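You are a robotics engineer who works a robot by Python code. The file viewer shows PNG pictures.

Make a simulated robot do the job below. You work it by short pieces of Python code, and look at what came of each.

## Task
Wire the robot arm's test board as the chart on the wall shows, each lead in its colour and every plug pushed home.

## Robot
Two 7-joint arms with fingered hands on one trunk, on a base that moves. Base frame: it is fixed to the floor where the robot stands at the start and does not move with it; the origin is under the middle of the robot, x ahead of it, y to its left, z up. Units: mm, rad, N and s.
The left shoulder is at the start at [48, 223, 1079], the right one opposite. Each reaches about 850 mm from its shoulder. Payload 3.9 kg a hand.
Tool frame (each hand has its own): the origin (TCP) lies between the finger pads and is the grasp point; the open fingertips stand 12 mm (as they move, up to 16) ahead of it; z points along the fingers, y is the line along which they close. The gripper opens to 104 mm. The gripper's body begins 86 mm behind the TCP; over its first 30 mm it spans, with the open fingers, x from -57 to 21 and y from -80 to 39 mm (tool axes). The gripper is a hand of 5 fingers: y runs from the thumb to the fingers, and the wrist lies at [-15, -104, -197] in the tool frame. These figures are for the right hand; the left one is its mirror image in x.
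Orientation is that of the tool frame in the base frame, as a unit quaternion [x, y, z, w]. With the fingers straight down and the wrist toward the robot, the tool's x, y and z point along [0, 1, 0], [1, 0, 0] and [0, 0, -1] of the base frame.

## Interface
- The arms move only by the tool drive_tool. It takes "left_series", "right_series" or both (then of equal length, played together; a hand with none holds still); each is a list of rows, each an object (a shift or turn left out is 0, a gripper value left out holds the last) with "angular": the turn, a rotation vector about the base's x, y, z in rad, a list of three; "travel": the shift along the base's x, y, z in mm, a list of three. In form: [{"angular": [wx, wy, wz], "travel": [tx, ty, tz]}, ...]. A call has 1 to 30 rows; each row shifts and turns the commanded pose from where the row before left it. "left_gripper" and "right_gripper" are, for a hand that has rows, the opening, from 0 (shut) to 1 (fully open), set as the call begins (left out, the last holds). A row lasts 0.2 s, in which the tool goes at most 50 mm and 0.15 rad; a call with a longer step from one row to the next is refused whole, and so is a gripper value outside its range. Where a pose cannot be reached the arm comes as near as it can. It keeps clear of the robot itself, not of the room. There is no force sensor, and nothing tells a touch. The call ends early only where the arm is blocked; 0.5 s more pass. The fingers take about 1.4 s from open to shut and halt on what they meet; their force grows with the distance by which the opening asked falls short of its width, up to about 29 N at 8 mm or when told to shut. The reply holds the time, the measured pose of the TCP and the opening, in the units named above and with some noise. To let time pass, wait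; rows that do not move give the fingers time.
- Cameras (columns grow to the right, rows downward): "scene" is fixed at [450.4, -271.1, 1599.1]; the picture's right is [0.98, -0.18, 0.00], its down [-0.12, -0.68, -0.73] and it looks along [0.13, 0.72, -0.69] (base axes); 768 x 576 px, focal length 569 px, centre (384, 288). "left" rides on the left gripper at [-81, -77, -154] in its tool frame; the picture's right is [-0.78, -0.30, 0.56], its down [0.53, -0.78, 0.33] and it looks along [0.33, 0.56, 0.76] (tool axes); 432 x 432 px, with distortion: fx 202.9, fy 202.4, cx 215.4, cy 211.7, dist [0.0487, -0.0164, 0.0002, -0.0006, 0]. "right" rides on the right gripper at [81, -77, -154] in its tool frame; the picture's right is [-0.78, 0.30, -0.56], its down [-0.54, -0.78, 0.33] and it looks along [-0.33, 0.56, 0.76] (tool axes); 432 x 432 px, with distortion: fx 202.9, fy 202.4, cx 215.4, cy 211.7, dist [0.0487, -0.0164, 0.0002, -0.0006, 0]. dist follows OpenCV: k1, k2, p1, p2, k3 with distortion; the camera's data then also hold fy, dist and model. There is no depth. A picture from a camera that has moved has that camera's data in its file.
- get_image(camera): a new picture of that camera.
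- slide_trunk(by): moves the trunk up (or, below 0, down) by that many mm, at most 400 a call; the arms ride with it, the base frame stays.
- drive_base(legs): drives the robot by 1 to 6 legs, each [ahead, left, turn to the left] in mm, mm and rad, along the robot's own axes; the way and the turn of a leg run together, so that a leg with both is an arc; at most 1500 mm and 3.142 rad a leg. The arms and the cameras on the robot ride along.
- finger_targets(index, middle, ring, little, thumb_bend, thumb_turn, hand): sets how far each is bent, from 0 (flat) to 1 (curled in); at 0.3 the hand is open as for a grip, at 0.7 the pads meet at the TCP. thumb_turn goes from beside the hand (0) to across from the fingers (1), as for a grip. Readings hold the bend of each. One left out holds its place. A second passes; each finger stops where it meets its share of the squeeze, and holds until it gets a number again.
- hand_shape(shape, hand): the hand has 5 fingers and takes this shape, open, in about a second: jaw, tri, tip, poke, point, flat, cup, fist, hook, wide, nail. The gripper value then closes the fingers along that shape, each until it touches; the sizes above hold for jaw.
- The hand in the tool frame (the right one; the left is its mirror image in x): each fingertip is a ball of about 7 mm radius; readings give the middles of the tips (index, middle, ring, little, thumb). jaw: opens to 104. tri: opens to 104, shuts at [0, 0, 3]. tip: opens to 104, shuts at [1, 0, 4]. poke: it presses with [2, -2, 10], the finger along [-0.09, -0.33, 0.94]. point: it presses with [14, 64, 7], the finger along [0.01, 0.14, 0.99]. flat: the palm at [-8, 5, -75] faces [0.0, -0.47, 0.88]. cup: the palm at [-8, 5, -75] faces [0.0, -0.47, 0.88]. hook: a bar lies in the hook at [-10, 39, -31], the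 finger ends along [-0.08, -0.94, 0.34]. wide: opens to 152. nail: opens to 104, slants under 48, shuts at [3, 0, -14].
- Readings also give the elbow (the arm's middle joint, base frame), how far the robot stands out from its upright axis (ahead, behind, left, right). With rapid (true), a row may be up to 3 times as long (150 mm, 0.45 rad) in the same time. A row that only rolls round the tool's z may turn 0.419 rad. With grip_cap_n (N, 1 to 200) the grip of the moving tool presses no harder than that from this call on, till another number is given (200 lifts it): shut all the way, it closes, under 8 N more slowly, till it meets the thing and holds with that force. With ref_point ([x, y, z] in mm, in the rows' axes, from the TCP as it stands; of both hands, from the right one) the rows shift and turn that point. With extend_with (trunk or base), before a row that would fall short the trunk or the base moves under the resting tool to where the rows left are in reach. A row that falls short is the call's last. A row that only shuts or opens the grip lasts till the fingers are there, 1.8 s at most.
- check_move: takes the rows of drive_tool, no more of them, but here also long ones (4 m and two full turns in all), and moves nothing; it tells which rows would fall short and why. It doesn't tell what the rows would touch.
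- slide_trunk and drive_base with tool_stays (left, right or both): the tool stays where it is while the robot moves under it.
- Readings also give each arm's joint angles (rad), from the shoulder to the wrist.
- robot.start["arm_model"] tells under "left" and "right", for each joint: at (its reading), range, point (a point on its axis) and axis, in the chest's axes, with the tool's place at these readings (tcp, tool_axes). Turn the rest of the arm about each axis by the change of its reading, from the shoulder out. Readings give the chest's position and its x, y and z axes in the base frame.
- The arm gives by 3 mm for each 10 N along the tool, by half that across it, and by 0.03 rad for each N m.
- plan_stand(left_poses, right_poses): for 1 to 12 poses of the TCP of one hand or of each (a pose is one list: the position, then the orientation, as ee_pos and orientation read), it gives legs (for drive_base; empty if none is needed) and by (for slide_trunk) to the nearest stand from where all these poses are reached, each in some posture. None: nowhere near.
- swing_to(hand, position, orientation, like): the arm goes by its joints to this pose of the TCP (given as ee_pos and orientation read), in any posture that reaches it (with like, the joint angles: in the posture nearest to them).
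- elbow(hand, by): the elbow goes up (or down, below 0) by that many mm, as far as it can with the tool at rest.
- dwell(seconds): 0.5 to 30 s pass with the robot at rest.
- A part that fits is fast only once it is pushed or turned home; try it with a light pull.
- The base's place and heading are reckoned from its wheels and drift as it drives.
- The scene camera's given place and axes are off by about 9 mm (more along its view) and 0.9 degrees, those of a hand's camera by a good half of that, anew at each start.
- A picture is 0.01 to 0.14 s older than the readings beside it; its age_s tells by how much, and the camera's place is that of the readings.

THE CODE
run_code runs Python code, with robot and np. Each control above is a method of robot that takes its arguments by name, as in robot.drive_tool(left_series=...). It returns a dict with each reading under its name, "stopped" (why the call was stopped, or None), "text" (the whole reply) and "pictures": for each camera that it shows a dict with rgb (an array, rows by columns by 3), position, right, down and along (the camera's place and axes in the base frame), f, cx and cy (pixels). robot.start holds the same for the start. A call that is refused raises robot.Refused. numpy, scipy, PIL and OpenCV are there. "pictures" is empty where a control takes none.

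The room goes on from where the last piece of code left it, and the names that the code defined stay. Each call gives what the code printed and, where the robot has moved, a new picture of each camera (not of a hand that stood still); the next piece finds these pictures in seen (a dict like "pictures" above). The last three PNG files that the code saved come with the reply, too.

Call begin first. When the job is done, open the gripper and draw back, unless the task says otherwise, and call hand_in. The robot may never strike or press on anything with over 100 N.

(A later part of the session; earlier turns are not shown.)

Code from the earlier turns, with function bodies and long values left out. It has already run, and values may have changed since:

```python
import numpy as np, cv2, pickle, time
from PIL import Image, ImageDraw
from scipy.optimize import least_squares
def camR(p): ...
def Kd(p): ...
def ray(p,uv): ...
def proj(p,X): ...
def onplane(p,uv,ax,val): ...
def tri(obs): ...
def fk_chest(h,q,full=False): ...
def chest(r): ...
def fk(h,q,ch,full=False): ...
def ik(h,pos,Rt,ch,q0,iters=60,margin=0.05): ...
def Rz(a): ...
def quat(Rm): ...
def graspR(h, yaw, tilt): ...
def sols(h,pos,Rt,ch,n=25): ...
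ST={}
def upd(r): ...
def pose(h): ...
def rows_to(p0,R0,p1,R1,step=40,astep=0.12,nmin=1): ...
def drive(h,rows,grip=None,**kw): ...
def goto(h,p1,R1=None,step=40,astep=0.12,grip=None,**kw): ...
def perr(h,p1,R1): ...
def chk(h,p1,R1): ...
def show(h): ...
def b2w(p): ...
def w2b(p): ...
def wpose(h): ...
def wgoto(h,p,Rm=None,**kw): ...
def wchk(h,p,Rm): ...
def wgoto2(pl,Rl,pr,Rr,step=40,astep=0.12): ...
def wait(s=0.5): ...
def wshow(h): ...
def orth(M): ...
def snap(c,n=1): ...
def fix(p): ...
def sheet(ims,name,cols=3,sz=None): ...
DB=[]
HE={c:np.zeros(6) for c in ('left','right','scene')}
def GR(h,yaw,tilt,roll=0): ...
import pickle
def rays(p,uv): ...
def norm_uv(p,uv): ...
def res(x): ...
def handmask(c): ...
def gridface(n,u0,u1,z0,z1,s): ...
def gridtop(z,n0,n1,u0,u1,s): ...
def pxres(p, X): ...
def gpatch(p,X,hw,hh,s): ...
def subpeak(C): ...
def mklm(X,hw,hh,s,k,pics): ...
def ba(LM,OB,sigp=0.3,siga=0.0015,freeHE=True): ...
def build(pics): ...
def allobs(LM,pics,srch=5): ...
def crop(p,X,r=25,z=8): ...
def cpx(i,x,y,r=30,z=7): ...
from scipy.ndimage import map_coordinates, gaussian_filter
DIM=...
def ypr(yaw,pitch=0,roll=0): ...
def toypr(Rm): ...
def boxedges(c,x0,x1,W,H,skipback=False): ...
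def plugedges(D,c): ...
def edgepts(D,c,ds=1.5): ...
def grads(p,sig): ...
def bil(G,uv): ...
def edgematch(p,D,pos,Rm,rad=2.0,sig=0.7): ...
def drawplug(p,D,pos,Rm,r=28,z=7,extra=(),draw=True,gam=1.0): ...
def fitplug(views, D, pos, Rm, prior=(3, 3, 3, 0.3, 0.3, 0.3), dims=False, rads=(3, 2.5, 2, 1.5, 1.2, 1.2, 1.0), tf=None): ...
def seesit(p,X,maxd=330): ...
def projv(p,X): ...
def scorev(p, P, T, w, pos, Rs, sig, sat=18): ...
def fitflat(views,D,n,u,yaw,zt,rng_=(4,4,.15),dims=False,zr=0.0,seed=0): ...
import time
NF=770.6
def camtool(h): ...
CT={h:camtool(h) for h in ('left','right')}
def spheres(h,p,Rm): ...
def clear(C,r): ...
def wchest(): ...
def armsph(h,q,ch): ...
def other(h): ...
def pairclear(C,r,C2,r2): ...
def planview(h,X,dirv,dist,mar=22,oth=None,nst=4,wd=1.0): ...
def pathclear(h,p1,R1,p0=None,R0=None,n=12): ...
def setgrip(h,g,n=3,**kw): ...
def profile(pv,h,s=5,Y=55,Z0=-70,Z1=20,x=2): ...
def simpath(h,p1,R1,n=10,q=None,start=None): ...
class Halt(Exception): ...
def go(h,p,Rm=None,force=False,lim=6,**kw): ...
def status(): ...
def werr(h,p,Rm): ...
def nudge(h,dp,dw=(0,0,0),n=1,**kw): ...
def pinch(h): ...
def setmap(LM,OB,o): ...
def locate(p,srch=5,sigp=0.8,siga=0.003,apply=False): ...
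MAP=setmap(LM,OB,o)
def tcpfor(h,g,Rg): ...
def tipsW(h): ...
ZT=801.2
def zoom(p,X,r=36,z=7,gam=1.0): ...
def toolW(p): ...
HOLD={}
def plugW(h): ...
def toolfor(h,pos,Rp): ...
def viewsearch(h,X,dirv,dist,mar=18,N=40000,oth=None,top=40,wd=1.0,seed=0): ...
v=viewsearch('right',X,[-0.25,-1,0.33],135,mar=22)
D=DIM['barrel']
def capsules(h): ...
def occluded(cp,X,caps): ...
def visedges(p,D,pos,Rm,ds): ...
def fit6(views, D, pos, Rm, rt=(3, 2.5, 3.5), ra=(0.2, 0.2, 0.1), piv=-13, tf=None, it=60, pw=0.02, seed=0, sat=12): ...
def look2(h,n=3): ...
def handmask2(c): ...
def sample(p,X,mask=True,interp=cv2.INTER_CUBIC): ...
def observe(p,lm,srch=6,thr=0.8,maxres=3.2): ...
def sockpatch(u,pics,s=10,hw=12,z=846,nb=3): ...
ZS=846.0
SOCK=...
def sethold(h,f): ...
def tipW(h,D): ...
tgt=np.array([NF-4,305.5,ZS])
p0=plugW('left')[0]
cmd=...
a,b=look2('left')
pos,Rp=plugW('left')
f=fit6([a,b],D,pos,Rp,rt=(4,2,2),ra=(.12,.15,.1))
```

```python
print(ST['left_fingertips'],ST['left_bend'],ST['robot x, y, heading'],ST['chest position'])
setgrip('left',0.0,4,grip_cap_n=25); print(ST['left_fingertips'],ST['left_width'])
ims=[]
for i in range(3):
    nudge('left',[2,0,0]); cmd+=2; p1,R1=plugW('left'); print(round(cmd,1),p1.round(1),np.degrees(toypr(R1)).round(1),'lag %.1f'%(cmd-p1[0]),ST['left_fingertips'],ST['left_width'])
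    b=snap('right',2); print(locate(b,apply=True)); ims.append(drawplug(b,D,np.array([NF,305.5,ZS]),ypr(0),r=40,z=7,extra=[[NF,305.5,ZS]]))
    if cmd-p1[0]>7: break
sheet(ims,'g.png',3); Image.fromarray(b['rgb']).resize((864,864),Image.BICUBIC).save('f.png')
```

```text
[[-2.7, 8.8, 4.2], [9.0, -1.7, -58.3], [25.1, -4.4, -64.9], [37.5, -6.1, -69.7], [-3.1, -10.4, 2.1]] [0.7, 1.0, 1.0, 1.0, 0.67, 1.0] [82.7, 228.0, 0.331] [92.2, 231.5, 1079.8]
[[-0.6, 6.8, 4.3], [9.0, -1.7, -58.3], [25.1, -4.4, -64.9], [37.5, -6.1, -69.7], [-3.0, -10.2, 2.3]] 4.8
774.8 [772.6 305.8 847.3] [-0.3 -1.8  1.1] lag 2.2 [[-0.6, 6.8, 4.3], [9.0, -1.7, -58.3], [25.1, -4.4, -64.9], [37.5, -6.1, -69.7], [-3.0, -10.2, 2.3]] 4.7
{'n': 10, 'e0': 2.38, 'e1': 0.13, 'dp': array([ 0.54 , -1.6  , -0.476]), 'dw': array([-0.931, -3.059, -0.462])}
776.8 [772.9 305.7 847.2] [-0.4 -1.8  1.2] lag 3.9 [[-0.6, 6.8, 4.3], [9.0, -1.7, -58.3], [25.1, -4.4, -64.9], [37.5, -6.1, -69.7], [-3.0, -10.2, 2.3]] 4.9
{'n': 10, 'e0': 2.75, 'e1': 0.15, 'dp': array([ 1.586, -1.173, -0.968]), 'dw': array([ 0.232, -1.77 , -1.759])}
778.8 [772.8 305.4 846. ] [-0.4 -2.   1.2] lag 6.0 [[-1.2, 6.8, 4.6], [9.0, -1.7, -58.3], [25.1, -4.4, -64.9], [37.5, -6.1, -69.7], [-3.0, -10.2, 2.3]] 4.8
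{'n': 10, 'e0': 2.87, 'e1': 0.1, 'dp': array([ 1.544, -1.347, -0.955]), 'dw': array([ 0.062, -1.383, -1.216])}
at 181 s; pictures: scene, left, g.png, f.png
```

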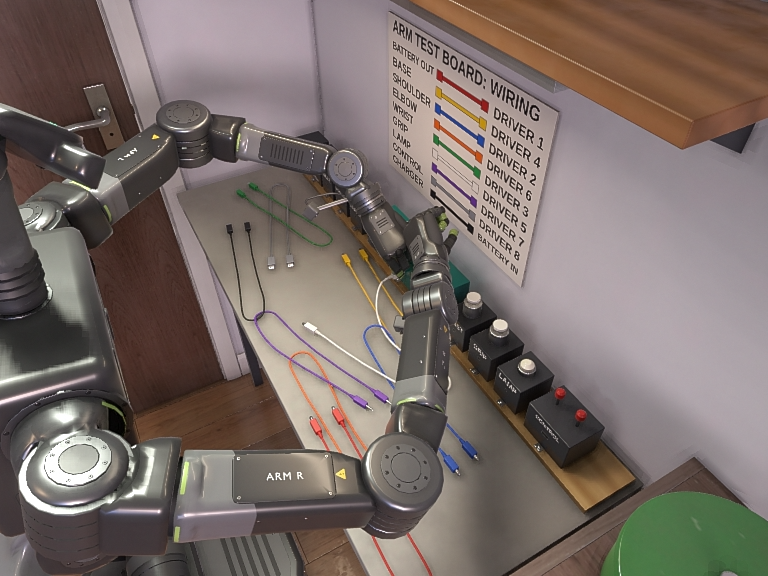

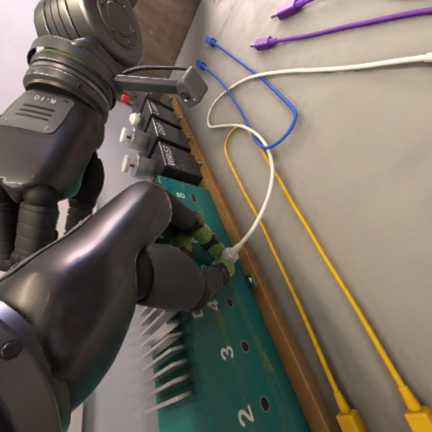

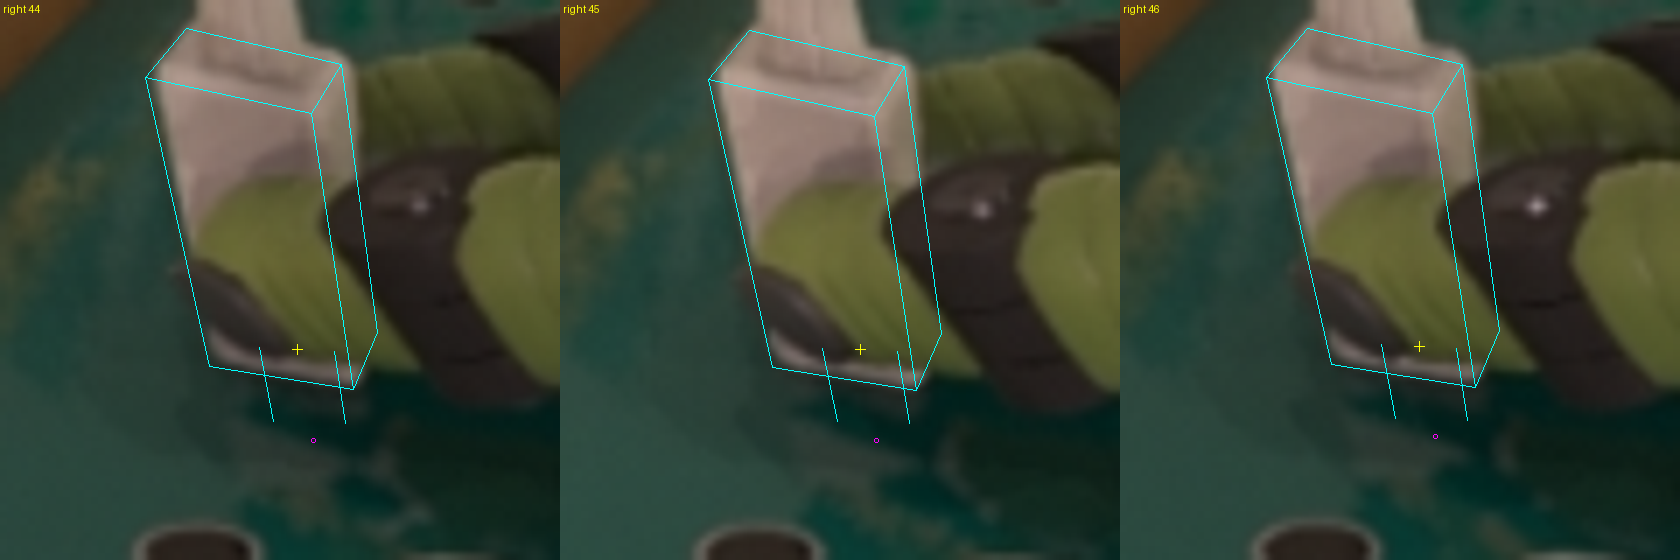

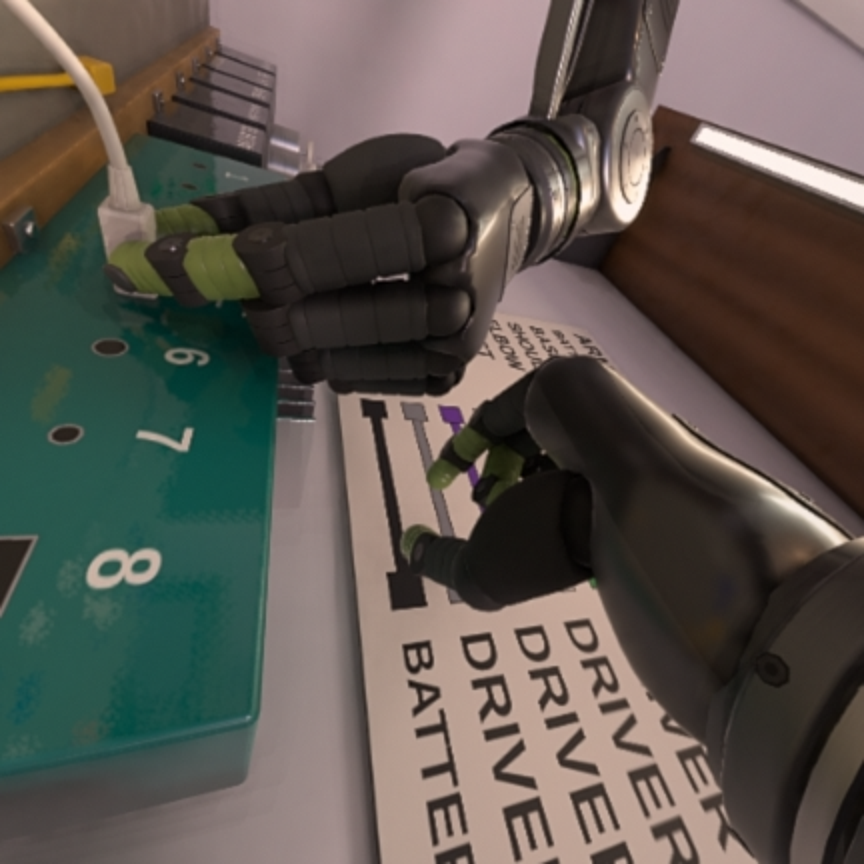

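```python
nudge('left',[-5,0,0],n=2); print(plugW('left')[0])
setgrip('left',0.18,6); print(ST['left_width'],ST['left_fingertips'])
nudge('left',[-14,0,30],n=4); wait(0.5)
a=snap('left',3); b=snap('right',3); print(locate(a,apply=True),locate(b,apply=True))
f=fit6([a,b],D,np.array([NF,305.5,ZS]),ypr(0),rt=(3,1,1),ra=(.3,.1,.1),piv=0); print(f['pos'],np.degrees(toypr(f['R'])),f['score'])
sheet([drawplug(p,D,f['pos'],f['R'],r=44,z=7,draw=dr) for dr in (False,True) for p in (a,b)],'g.png',2)
```

```text
[771.359 306.042 845.958]
20.4 [[-0.3, 15.6, 4.4], [8.0, -4.1, -47.6], [25.4, -7.4, -53.2], [36.1, -8.1, -61.8], [0.1, -17.6, 3.5]]
{'n': 5, 'e0': 0.97, 'e1': 0.08, 'dp': array([-0.748, -0.014,  0.034]), 'dw': array([0.808, 1.326, 0.367])} {'n': 14, 'e0': 2.12, 'e1': 0.17, 'dp': array([ 0.928, -1.175, -1.255]), 'dw': array([-1.93 , -4.045, -1.468])}
[769.544 305.44  846.331] [-0.556 -0.342  1.131] 0.466
at 186 s; pictures: scene, left, g.png
```

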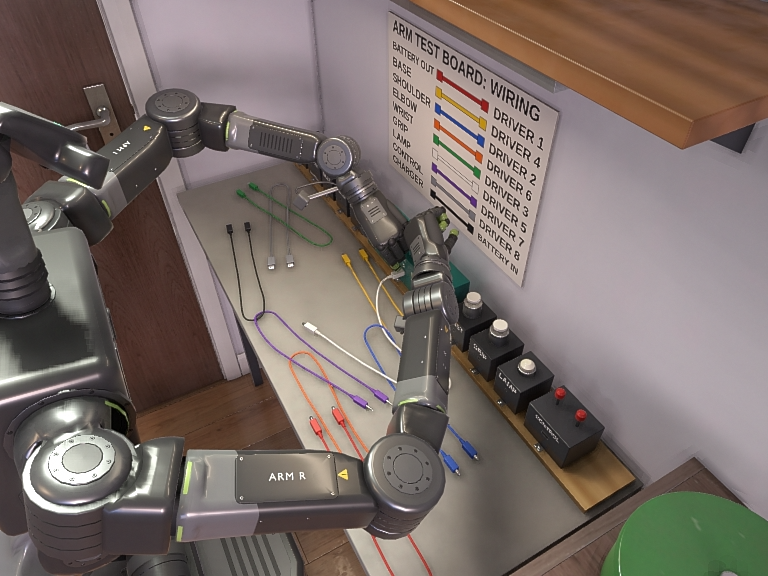

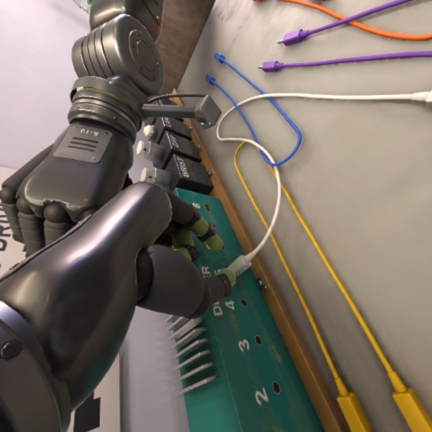

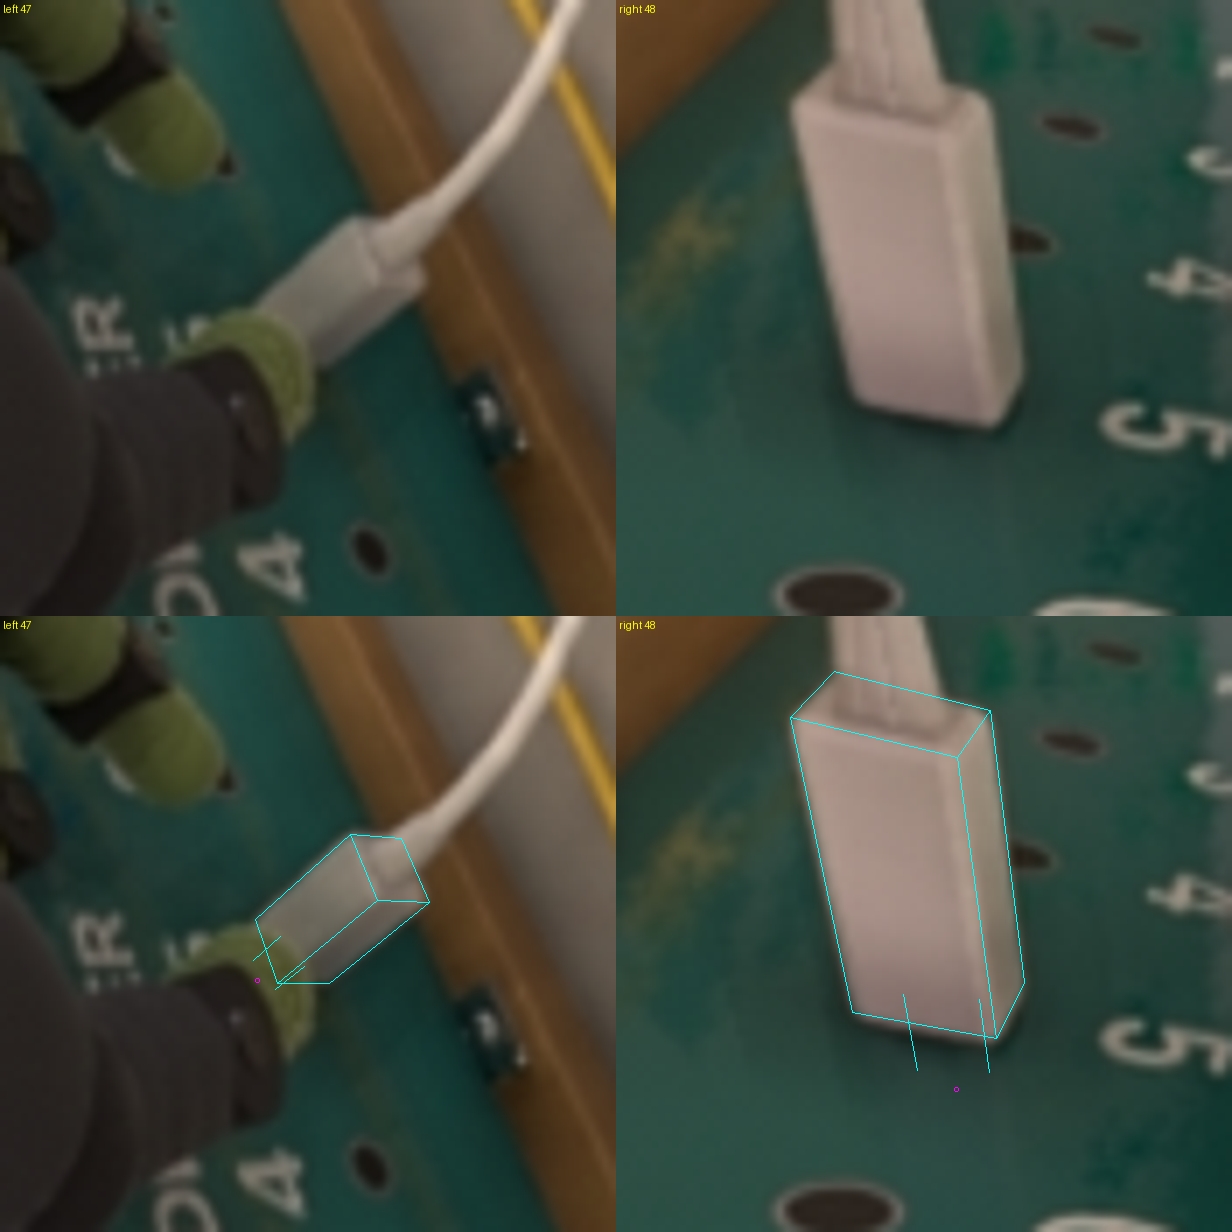

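```python
def sideview(p,u,W=10.5,s=14,lab=''):
    sg=1 if p['position'][1]>u else -1
    n=np.arange(740,778,1/s); z=np.arange(858,834,-1/s); N,Z=np.meshgrid(n,z)
    im,ok=sample(p,np.stack([N,0*N+u+sg*W/2,Z],-1)); im=im.astype(float); im=(im-im.min())/(np.percentile(im,99.5)-im.min()+1e-6)
    im=Image.fromarray((255*np.clip(im,0,1)**.7).astype(np.uint8)); d=ImageDraw.Draw(im)
    for nn in (NF,NF-24.3):
        x=(nn-740)*s; d.line([x,0,x,60],fill=(255,255,0)); d.line([x,24*s-60,x,24*s],fill=(255,255,0))
    d.text((3,3),'%s %s %d'%(lab,p['cam'],p['id']),fill=(255,255,0)); return im
ims=[sideview(DB[i],305.5) for i in (43,44,46,48)]
p,Rm=wpose('right'); 
go('left',wpose('left')[0]+[-60,60,50])
v=viewsearch('right',[765,305.5,846],[-0.15,-1,0.35],130,mar=14); print({k:a for k,a in v.items() if k!='R'},simpath('right',v['p'],v['R']))
go('right',v['p'],v['R'],step=15); wait(0.7); b=snap('right',3); print(locate(b,apply=True),b['position'])
ims+=[sideview(b,305.5),zoom(b,[765,305.5,846],r=36,z=7,gam=.7)]
sheet(ims,'g.png',3)
```

```text
Traceback (most recent call last):
  File "code34", line 12, in <module>
    go('left',wpose('left')[0]+[-60,60,50])
    ~~^^^^^^^^^^^^^^^^^^^^^^^^^^^^^^^^^^^^^
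Halt: left path: {'hand': 34, 'tips': 22, 'arm': 81, 'pair': -11, 'err': 0.001, 'q': array([ 2.   ,  0.964, -1.818,  1.722,  2.138, -0.899, -1.139])}
at 186 s; pictures: none, as the robot has not moved
```

```python
ch=wchest(); C,r_,_,_=armsph('left',ST['left_joint angles'],ch); C2,r2,_,_=armsph('right',ST['right_joint angles'],ch)
Dm=np.linalg.norm(C[:,None]-C2[None],axis=2)-r_[:,None]-r2[None]; i,j=np.unravel_index(Dm.argmin(),Dm.shape); print(Dm.min(),i,j,C[i],C2[j])
for d in ([0,60,20],[-30,80,20],[-60,60,50]): print(simpath('left',wpose('left')[0]+d,wpose('left')[1]))
sheet(ims,'g.png',2)
```

```text
-17.06365233234265 9 8 [747.187 283.776 971.07 ] [764.22  257.397 994.093]
{'hand': 27, 'tips': 16, 'arm': 118, 'pair': -12, 'err': 0.0, 'q': array([ 1.88 ,  0.823, -1.782,  1.45 ,  2.197, -0.918, -1.304])}
{'hand': 30, 'tips': 19, 'arm': 87, 'pair': -9, 'err': 0.001, 'q': array([ 1.905,  0.934, -1.8  ,  1.581,  2.176, -0.908, -1.282])}
{'hand': 34, 'tips': 22, 'arm': 81, 'pair': -11, 'err': 0.001, 'q': array([ 2.   ,  0.964, -1.818,  1.722,  2.138, -0.899, -1.139])}
at 186 s; pictures: g.png
```

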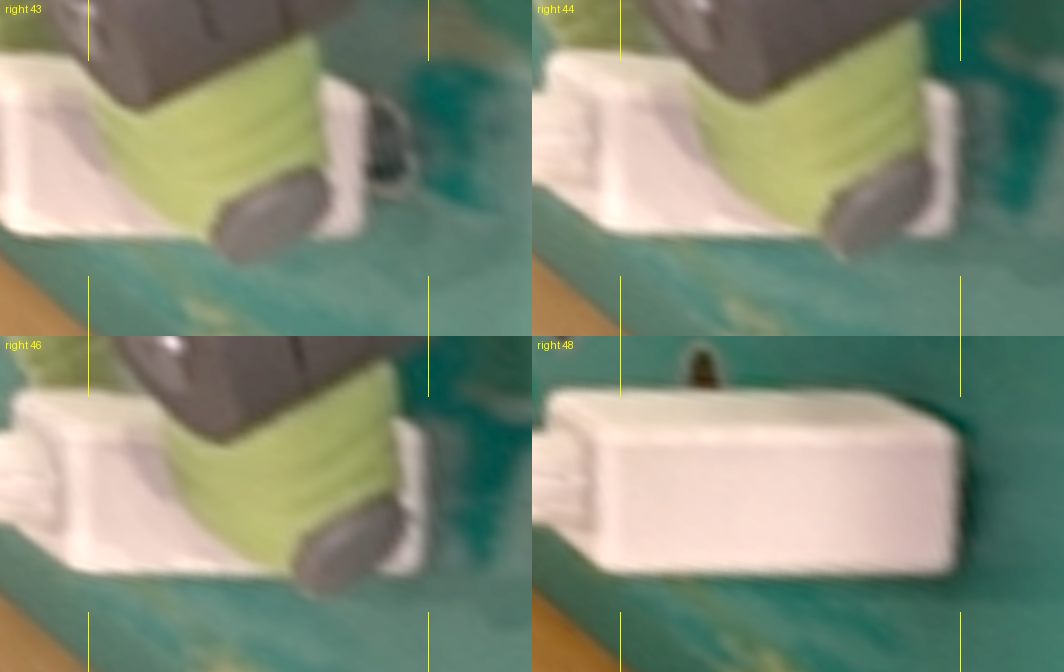

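```python
DIM['barrel']['L']=25.0
go('left',wpose('left')[0]+[-40,120,50],force=True)
def campose(h,cp,Rm): return np.array(cp,float)-Rm@CT[h][1]
SURV=[]
Rl=GR('left',0.45,1.2); Rr=GR('right',-0.45,1.2)
go('left',campose('left',[600,480,960],Rl),Rl)
go('right',campose('right',[620,200,950],Rr),Rr)
for ul,ur in ((420,200),(480,140),(540,80),(600,20),(660,-40),(720,-90)):
    for h,u,Rm in (('left',ul,Rl),('right',ur,Rr)):
        try: go(h,campose(h,[635,u,925],Rm),Rm,lim=14)
        except Halt as e: print(e)
    wait(0.7); status(); SURV+=[snap('left',3),snap('right',3)]
sheet([p['rgb'] for p in SURV],'g.png',4)
```

```text
left [820.7 433.1 945.1] q [ 1.69  0.96 -1.7   1.84  0.26 -0.66  0.07] elb [ 408.  668. 1069.] w 20.4 clr hand 39 arm 81
right [831.2 191.5 947.3] q [ 1.11  0.12 -0.9   1.57 -0.01 -1.12 -0.52] elb [476. -58. 903.] w 21.5 clr hand 38 arm 32
left [822.8 494.5 943.6] q [ 1.71  1.09 -1.72  1.79  0.32 -0.5  -0.01] elb [ 372.  691. 1078.] w 20.4 clr hand 31 arm 53
right [828.1 129.9 948.8] q [ 1.07  0.27 -0.86  1.69  0.06 -1.1  -0.56] elb [ 465. -109.  903.] w 21.5 clr hand 31 arm 27
left [820.9 553.6 946.1] q [ 1.81  1.18 -1.85  1.72  0.41 -0.32 -0.09] elb [ 346.  704. 1091.] w 20.4 clr hand 28 arm 39
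right [829.8  70.  946.8] q [ 1.06  0.44 -0.82  1.76  0.18 -1.03 -0.59] elb [ 449. -162.  907.] w 21.5 clr hand 29 arm 33
left [818.7 615.4 946.7] q [ 1.96  1.23 -2.04  1.61  0.59 -0.13 -0.26] elb [ 326.  712. 1102.] w 20.4 clr hand 26 arm 31
right [830.8  11.6 949.3] q [ 1.03  0.58 -0.77  1.78  0.31 -0.96 -0.63] elb [ 426. -201.  914.] w 21.5 clr hand 28 arm 42
left [820.3 671.9 944.7] q [ 2.2   1.2  -2.41  1.45  0.7   0.09 -0.26] elb [ 328.  710. 1128.] w 20.4 clr hand 25 arm 38
right [827.7 -49.7 946.6] q [ 1.    0.74 -0.73  1.79  0.44 -0.84 -0.69] elb [ 400. -246.  926.] w 21.5 clr hand 27 arm 43
left [822.6 735.  943.5] q [ 2.25  1.18 -2.54  1.24  0.54  0.31 -0.05] elb [ 331.  709. 1132.] w 20.4 clr hand 28 arm 40
right [ 829.4 -101.4  944.8] q [ 1.    0.85 -0.7   1.77  0.58 -0.76 -0.76] elb [ 380. -274.  937.] w 21.5 clr hand 26 arm 21
at 207 s; pictures: scene, right, left, g.png
```

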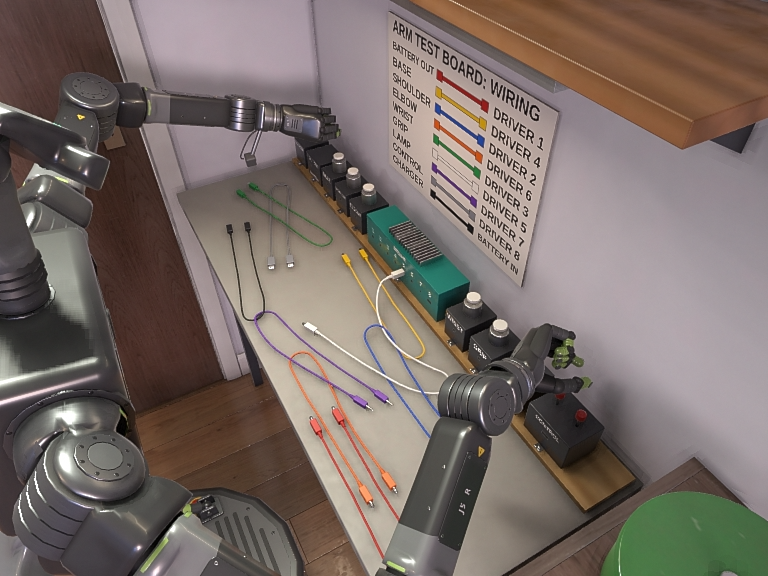

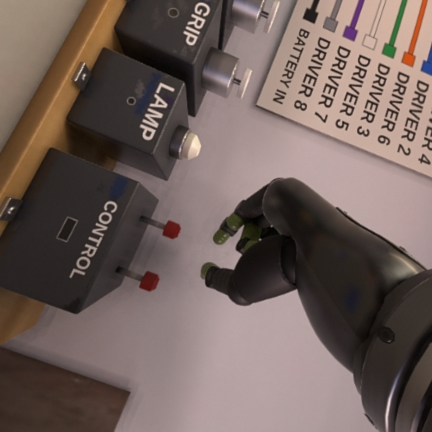

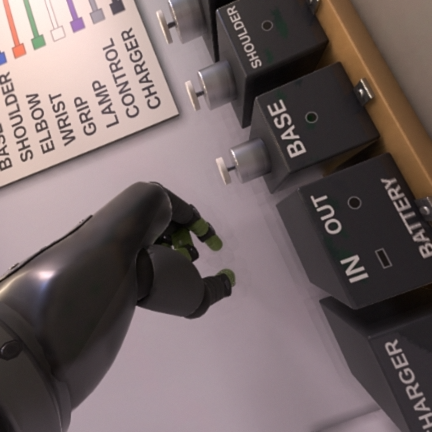

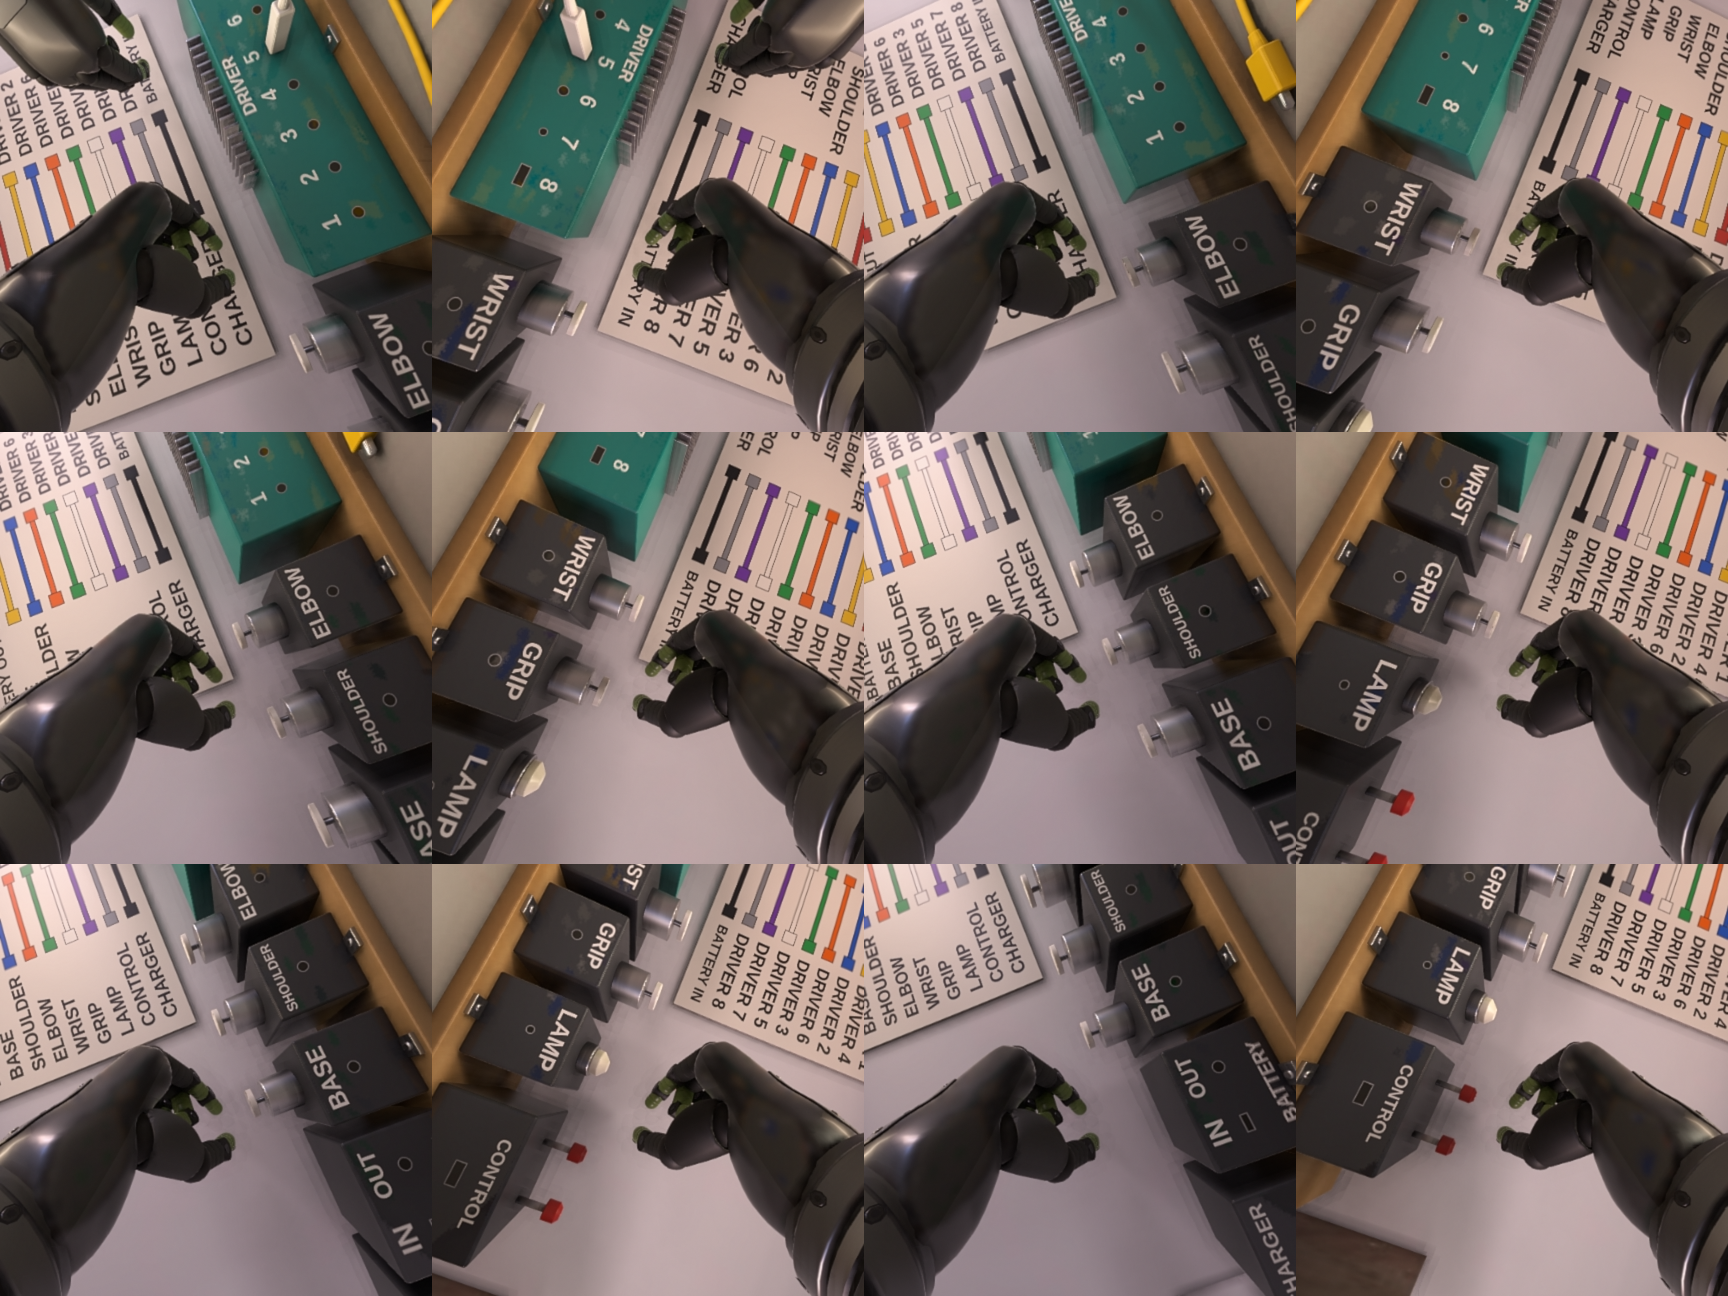

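```python
for cp,yw,tl in (([615,670,945],0.95,1.1),([640,690,990],0.95,0.7)):
    Rl=GR('left',yw,tl)
    try: go('left',campose('left',cp,Rl),Rl,lim=14); wait(0.7); SURV.append(snap('left',3))
    except Halt as e: print(e)
status()
for p in DB[1:]:
    fix(p); p['loc']=locate(p,apply=True)
print([(p['id'],p['loc']['n'],p['loc']['e0']) if p['loc'] else (p['id'],None) for p in SURV])
def mosaic(pics,u0,u1,z0=808,z1=895,s=2.5):
    G=gridface(NF,u0,u1,z0,z1,s); acc=0;ws=0
    for p in pics:
        im,ok=sample(p,G); uv=projv(p,G); a=np.linalg.norm(np.gradient(uv,axis=0),axis=2);b_=np.linalg.norm(np.gradient(uv,axis=1),axis=2)
        w=ok*np.nan_to_num(np.minimum(np.minimum(a,b_),5))**8; acc=acc+im*w[...,None]; ws=ws+w
    return (255*(acc/(ws[...,None]+1e-20)/255)**.7).astype(np.uint8)
sheet([mosaic(SURV,340,900),mosaic(SURV,-200,360)],'g.png',1); sheet([p['rgb'] for p in SURV[-2:]],'f.png',2,sz=864)
```

```text
left [791.  781.5 924.4] q [ 2.15  1.18 -2.2   1.16  1.79 -0.52 -0.92] elb [ 340.  706. 1122.] w 20.4 clr hand 48 arm 40
right [ 829.  -101.5  945.5] q [ 1.    0.86 -0.7   1.77  0.58 -0.76 -0.76] elb [ 380. -275.  934.] w 21.5 clr hand 25 arm 22
[(49, 32, 1.65), (50, 26, 0.58), (51, 33, 1.32), (52, 26, 1.21), (53, 32, 0.98), (54, 28, 1.88), (55, 27, 0.91), (56, 30, 1.22), (57, 23, 1.47), (58, 33, 1.29), (59, 20, 0.77), (60, 29, 1.19), (61, None), (62, None)]
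at 212 s; pictures: scene, left, g.png, f.png
```

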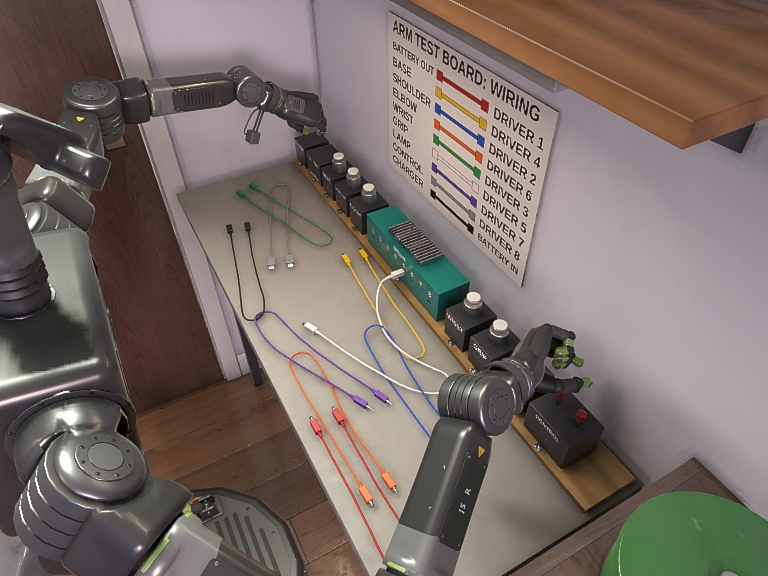

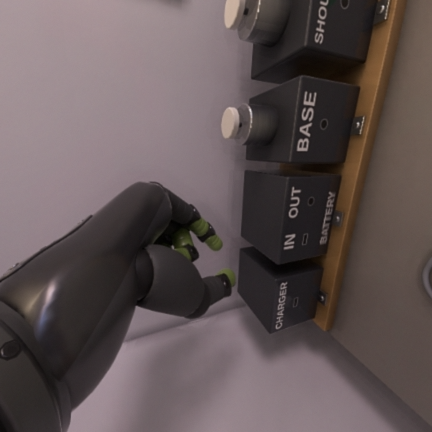

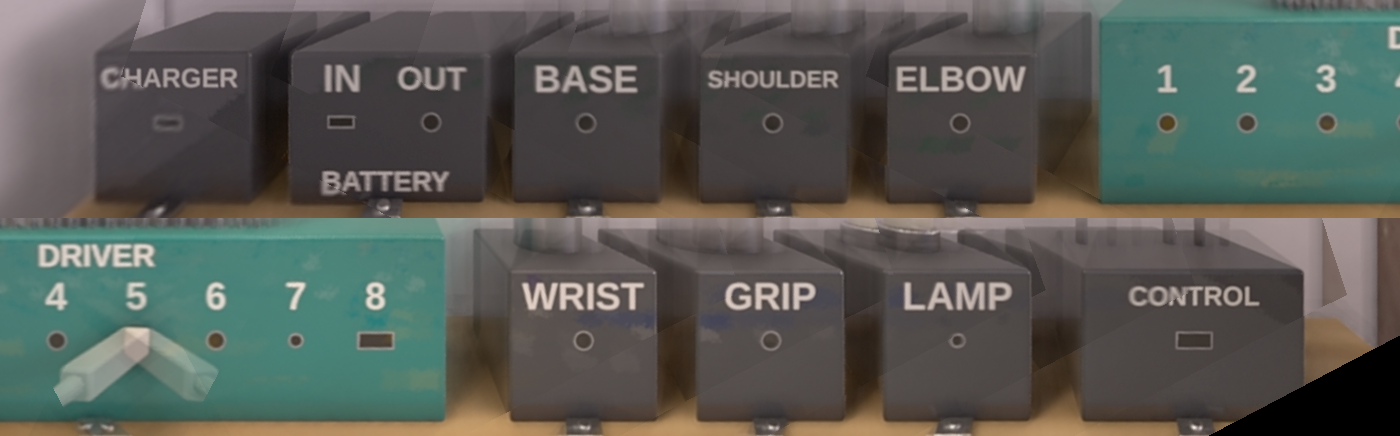

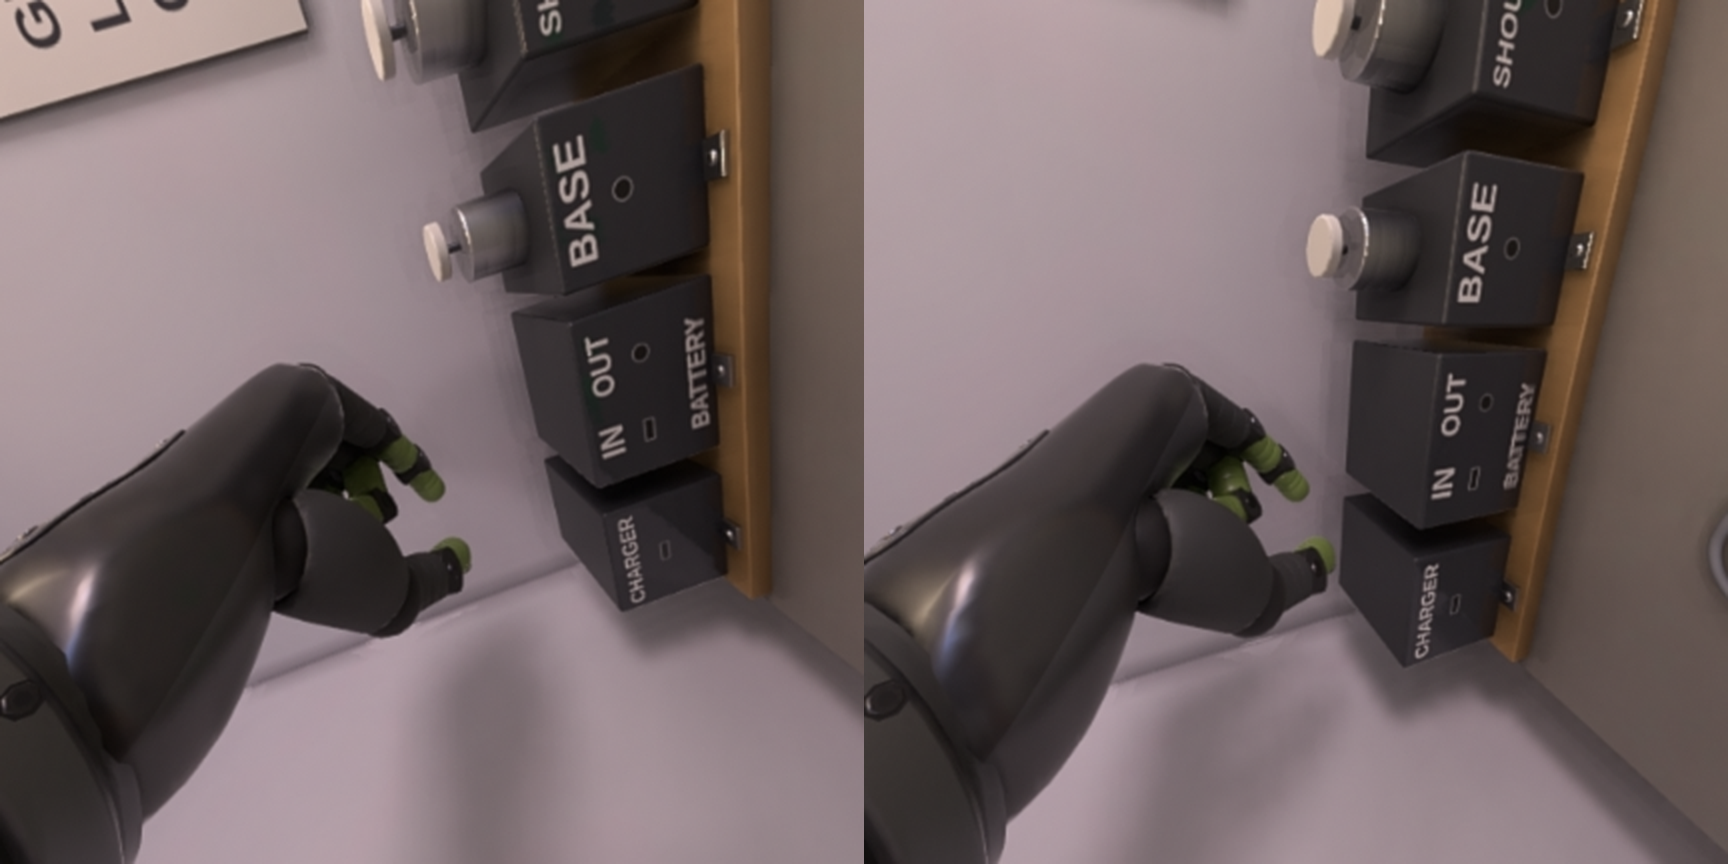

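```python
t0=time.time()
for p in SURV[-2:]: fix(p)
def build2(pics):
    LM=[]
    for k in range(8): LM.append(mklm([NF,433.4-32*k,863.5],7,8,4,0.9,pics))
    for u in (336,322,308): LM.append(mklm([NF,u,880],9,6.5,4,0.8,pics))
    for c,hw in ((832.5,27),(763.5,7),(728,13),(666,20),(591,26),(516,26),(126.6,24),(51.3,18),(-22.7,22),(-117.3,26)):
        n=max(1,int(round(2*hw/15)))
        for u in (np.linspace(c-hw+7,c+hw-7,n) if n>1 else [c]): LM.append(mklm([NF,u,863.5],9.5,7.5,4,0.8,pics))
    for u in (763,746,729): LM.append(mklm([NF,u,822.5],9.5,6,4,0.7,pics))
    for k,u in SOCK.items():
        if k!='d5':
            l=mklm([NF,u,ZS],9.5 if k in('d8','control','batin','charger') else 7,6.5,4,0.65,pics)
            if l: l['hole']=k; LM.append(l)
    return [l for l in LM if l is not None]
LM=build2(SURV)+[l for l in MAP if l['X'][2]>930]
pics=[p for p in DB[1:] if p['id'] not in (25,26,27,28,29)]
OB=allobs(LM,pics,4); print(len(LM),len(OB),time.time()-t0)
o=ba(LM,OB,sigp=0.7,siga=0.002); print(o['he']*[1,1,1,1000,1000,1000],np.percentile(o['e'],[50,75,90])); print(o['d'].std(0)*[1,1,1,1000,1000,1000],time.time()-t0)
cnt=np.bincount([a[1] for a in OB],minlength=len(LM))
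for nm,sel in (('chart',o['X'][:,2]>930),('face',o['X'][:,2]<930)):
    c=o['X'][(cnt>3)&sel]
    f=least_squares(lambda w:c[:,0]-w[0]-w[1]*(c[:,1]-300)-w[2]*(c[:,2]-c[:,2].mean()),[880,0,0],loss='cauchy',f_scale=1); print(nm,f.x*[1,1000,1000],len(c),np.median(np.abs(f.fun)))
for j,l in enumerate(LM):
    if 'hole' in l: print(l['hole'],o['X'][j],cnt[j],l['src'])
print(cnt[:50])
```

```text
128 1391 20.866567850112915
[[-2.036 -7.322  3.734 -0.518 -0.958  2.675]
 [-1.349 -3.591 -4.296  2.71  -5.674 -4.323]] [0.044 0.069 0.1  ]
[0.607 0.54  0.515 0.917 0.859 1.093] 22.0686457157135
chart [876.45   -1.646   0.097] 70 0.026045441824256048
face [771.037  -1.006  10.518] 51 0.08116166113711118
charger [769.658 832.551 847.33 ] 2 61
batin [770.143 763.928 846.228] 3 59
batout [770.364 729.819 846.234] 4 57
base [770.475 666.897 846.603] 6 55
shoulder [770.582 591.46  846.517] 5 53
elbow [770.647 516.448 846.585] 5 51
d1 [770.634 433.695 846.569] 4 49
d2 [770.777 401.645 846.488] 10 49
d3 [770.737 369.628 846.518] 11 49
d4 [770.797 337.663 846.554] 10 49
d6 [770.817 273.504 846.417] 10 50
d7 [770.908 241.598 846.413] 14 50
d8 [770.902 209.585 846.481] 5 50
wrist [771.029 126.813 846.5  ] 4 50
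grip [771.041  51.213 846.533] 4 54
lamp [771.139 -22.668 846.46 ] 4 56
control [ 771.054 -117.545  846.369] 3 58
[13 17 17 20 20 23 21 15 13 14 11  4  4  2  2  5  4  4  6  6  6  7  7  6 13 12  9  8  7  9  9  7  9 10 11  6  6  5  3  3  4  2  3  4  6  5  5  4 10 11]
at 212 s; pictures: none, as the robot has not moved
```

```python
s5=open('h5.py').read()
s5=s5.replace("(X-X0).ravel()/30]","((X-X0)/XS).ravel()]").replace("X0=np.array([l['X'] for l in LM]);","X0=np.array([l['X'] for l in LM]); XS=np.full(X0.shape,30.); XS[X0[:,2]<930,0]=0.08; X0[X0[:,2]<930,0]=NF;")
exec(s5[s5.index('def ba('):])
o=ba(LM,OB,sigp=0.7,siga=0.002); print(o['he']*[1,1,1,1000,1000,1000],np.percentile(o['e'],[50,75,90]))
HE['left'],HE['right']=o['he']
MAP=[]
for j,l in enumerate(LM):
    l=dict(l); l['X']=o['X'][j].copy()
    if cnt[j]>=2: MAP.append(l)
SK={}
for l in MAP:
    if 'hole' in l:
        T=l['T']; T=T-gaussian_filter(T,12); m=8; C=cv2.matchTemplate(T,np.ascontiguousarray(T[::-1,::-1][m:-m,m:-m]),cv2.TM_CCOEFF_NORMED); pk=subpeak(C)
        SK[l['hole']]=l['X']+[0,-(pk[0]-m)/2/l['s'],-(pk[1]-m)/2/l['s']]; print(l['hole'],SK[l['hole']],round(pk[2],2))
SK['d5']=(SK['d4']+SK['d6'])/2
for p in DB[1:]: fix(p)
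CT={h:camtool(h) for h in ('left','right')}
for p in DB[1:]: p['loc']=locate(p,apply=True)
a,b=SURV[-2:]; print(a['loc'],b['loc'])
print('wall/table',[onplane(a,np.array(uv)/2-.25,2,ZT) for uv in ((772,600),(862,680))],[onplane(b,np.array(uv)/2-.25,2,ZT) for uv in ((1524-864,663),(1720-864,840))])
print('corner',[onplane(a,np.array(uv)/2-.25,0,880) for uv in ((250,685),(570,566))],[onplane(b,np.array(uv)/2-.25,0,880) for uv in ((1115-864,682),(1340-864,617))])
print('knob',tri([(a,np.array((430,252))/2),(b,np.array((1323-864,245))/2)]))
print('joystick',tri([(DB[60],(171,229)),(DB[58],(144,289))]))
pickle.dump((MAP,SK,HE,CT),open('map.pkl','wb'))
sc=snap('scene',3); 
ob=[(l['X'],observe(sc,l,14,0.7,6)) for l in MAP]; ob=[(X,o_[0]) for X,o_ in ob if o_]; print(len(ob))
```

```text
[[-1.951 -7.339  3.61  -1.194 -0.945  2.593]
 [-1.261 -3.868 -4.693  3.333 -5.246 -4.312]] [0.049 0.078 0.113]
charger [770.593 833.494 846.168] 0.97
batin [770.59  764.227 846.192] 0.98
Traceback (most recent call last):
  File "code39", line 15, in <module>
    SK[l['hole']]=l['X']+[0,-(pk[0]-m)/2/l['s'],-(pk[1]-m)/2/l['s']]; print(l['hole'],SK[l['hole']],round(pk[2],2))
                              ~~^^^
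TypeError: 'NoneType' object is not subscriptable
at 212 s; pictures: none, as the robot has not moved
```

```python
for l in MAP:
    if 'hole' in l:
        T=l['T']-np.median(l['T']); m=16; C=cv2.matchTemplate(np.pad(T,m),np.ascontiguousarray(T[::-1,::-1]),cv2.TM_CCOEFF_NORMED); pk=subpeak(C)
        SK[l['hole']]=l['X']+[0,-(pk[0]-m)/2/l['s'],-(pk[1]-m)/2/l['s']]; print(l['hole'],SK[l['hole']],round(pk[2],2))
SK['d5']=(SK['d4']+SK['d6'])/2
for p in DB[1:]: fix(p)
CT={h:camtool(h) for h in ('left','right')}
for p in DB[1:]: p['loc']=locate(p,apply=True)
a,b=SURV[-2:]; print(a['loc'],b['loc'])
print('wall/table',[onplane(a,np.array(uv)/2-.25,2,ZT) for uv in ((772,600),(862,680))],[onplane(b,np.array(uv)/2-.25,2,ZT) for uv in ((1524-864,663),(1720-864,840))])
print('corner',[onplane(a,np.array(uv)/2-.25,0,880) for uv in ((250,685),(570,566))],[onplane(b,np.array(uv)/2-.25,0,880) for uv in ((1115-864,682),(1340-864,617))])
print('knob',tri([(a,np.array((430,252))/2),(b,np.array((1323-864,245))/2)]))
print('joystick',tri([(DB[60],(171,229)),(DB[58],(144,289))]))
pickle.dump((MAP,SK,HE,CT),open('map.pkl','wb'))
sc=snap('scene',3); 
ob=[(l['X'],observe(sc,l,16,0.7,6)) for l in MAP if l['X'][2]>930]; ob=[(X,o_[0]) for X,o_ in ob if o_]; print(len(ob))
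print(np.array([proj(sc,X)-u for X,u in ob])[::3])
```

```text
charger [770.593 833.536 846.171] 0.95
batin [770.59  764.227 846.193] 0.98
batout [770.586 728.197 846.221] 0.98
base [770.563 666.17  846.249] 0.97
shoulder [770.548 591.22  846.286] 0.95
elbow [770.543 516.301 846.342] 0.95
d1 [770.571 433.398 846.361] 0.89
d2 [770.574 401.426 846.393] 0.97
d3 [770.537 369.459 846.472] 0.93
d4 [770.52  337.555 846.63 ] 0.86
d6 [770.565 273.782 846.547] 0.96
d7 [770.551 241.748 846.531] 0.96
d8 [770.563 209.68  846.513] 0.96
wrist [770.549 126.722 846.568] 0.92
grip [770.555  51.924 846.636] 0.68
lamp [770.572 -23.031 846.569] 0.96
control [ 770.581 -117.869  846.524] 0.94
{'n': 17, 'e0': 1.06, 'e1': 0.04, 'dp': array([-0.101,  0.752,  0.196]), 'dw': array([-0.094, -1.262,  0.52 ])} {'n': 18, 'e0': 0.72, 'e1': 0.04, 'dp': array([-0.685, -0.028, -0.279]), 'dw': array([ 0.37 , -0.228, -1.307])}
wall/table [array([758.387, 875.765, 801.2  ]), array([717.866, 881.949, 801.2  ])] [array([759.872, 876.135, 801.2  ]), array([676.812, 876.18 , 801.2  ])]
corner [array([ 880.   ,  928.548, 1135.342]), array([880.   , 930.61 , 859.639])] [array([ 880.   ,  929.791, 1013.513]), array([880.   , 932.804, 847.042])]
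knob (array([798.068, 665.834, 914.554]), [0.7, 0.8])
joystick (array([803.145, -95.495, 901.576]), [0.0, 0.0])
68
[[3.122 9.525]
 [4.087 9.215]
 [5.178 8.988]
 [6.584 8.583]
 [3.563 8.972]
 [4.57  8.635]
 [5.84  8.266]
 [3.158 8.584]
 [4.041 8.308]
 [5.081 7.978]
 [2.718 8.276]
 [3.594 8.   ]
 [4.426 7.697]
 [5.676 7.137]
 [2.951 7.085]
 [3.695 6.812]
 [4.688 6.585]
 [2.67  7.064]
 [2.297 6.669]
 [3.061 6.19 ]
 [4.011 5.921]
 [2.847 6.386]
 [3.593 6.17 ]]
at 212 s; pictures: none, as the robot has not moved
```

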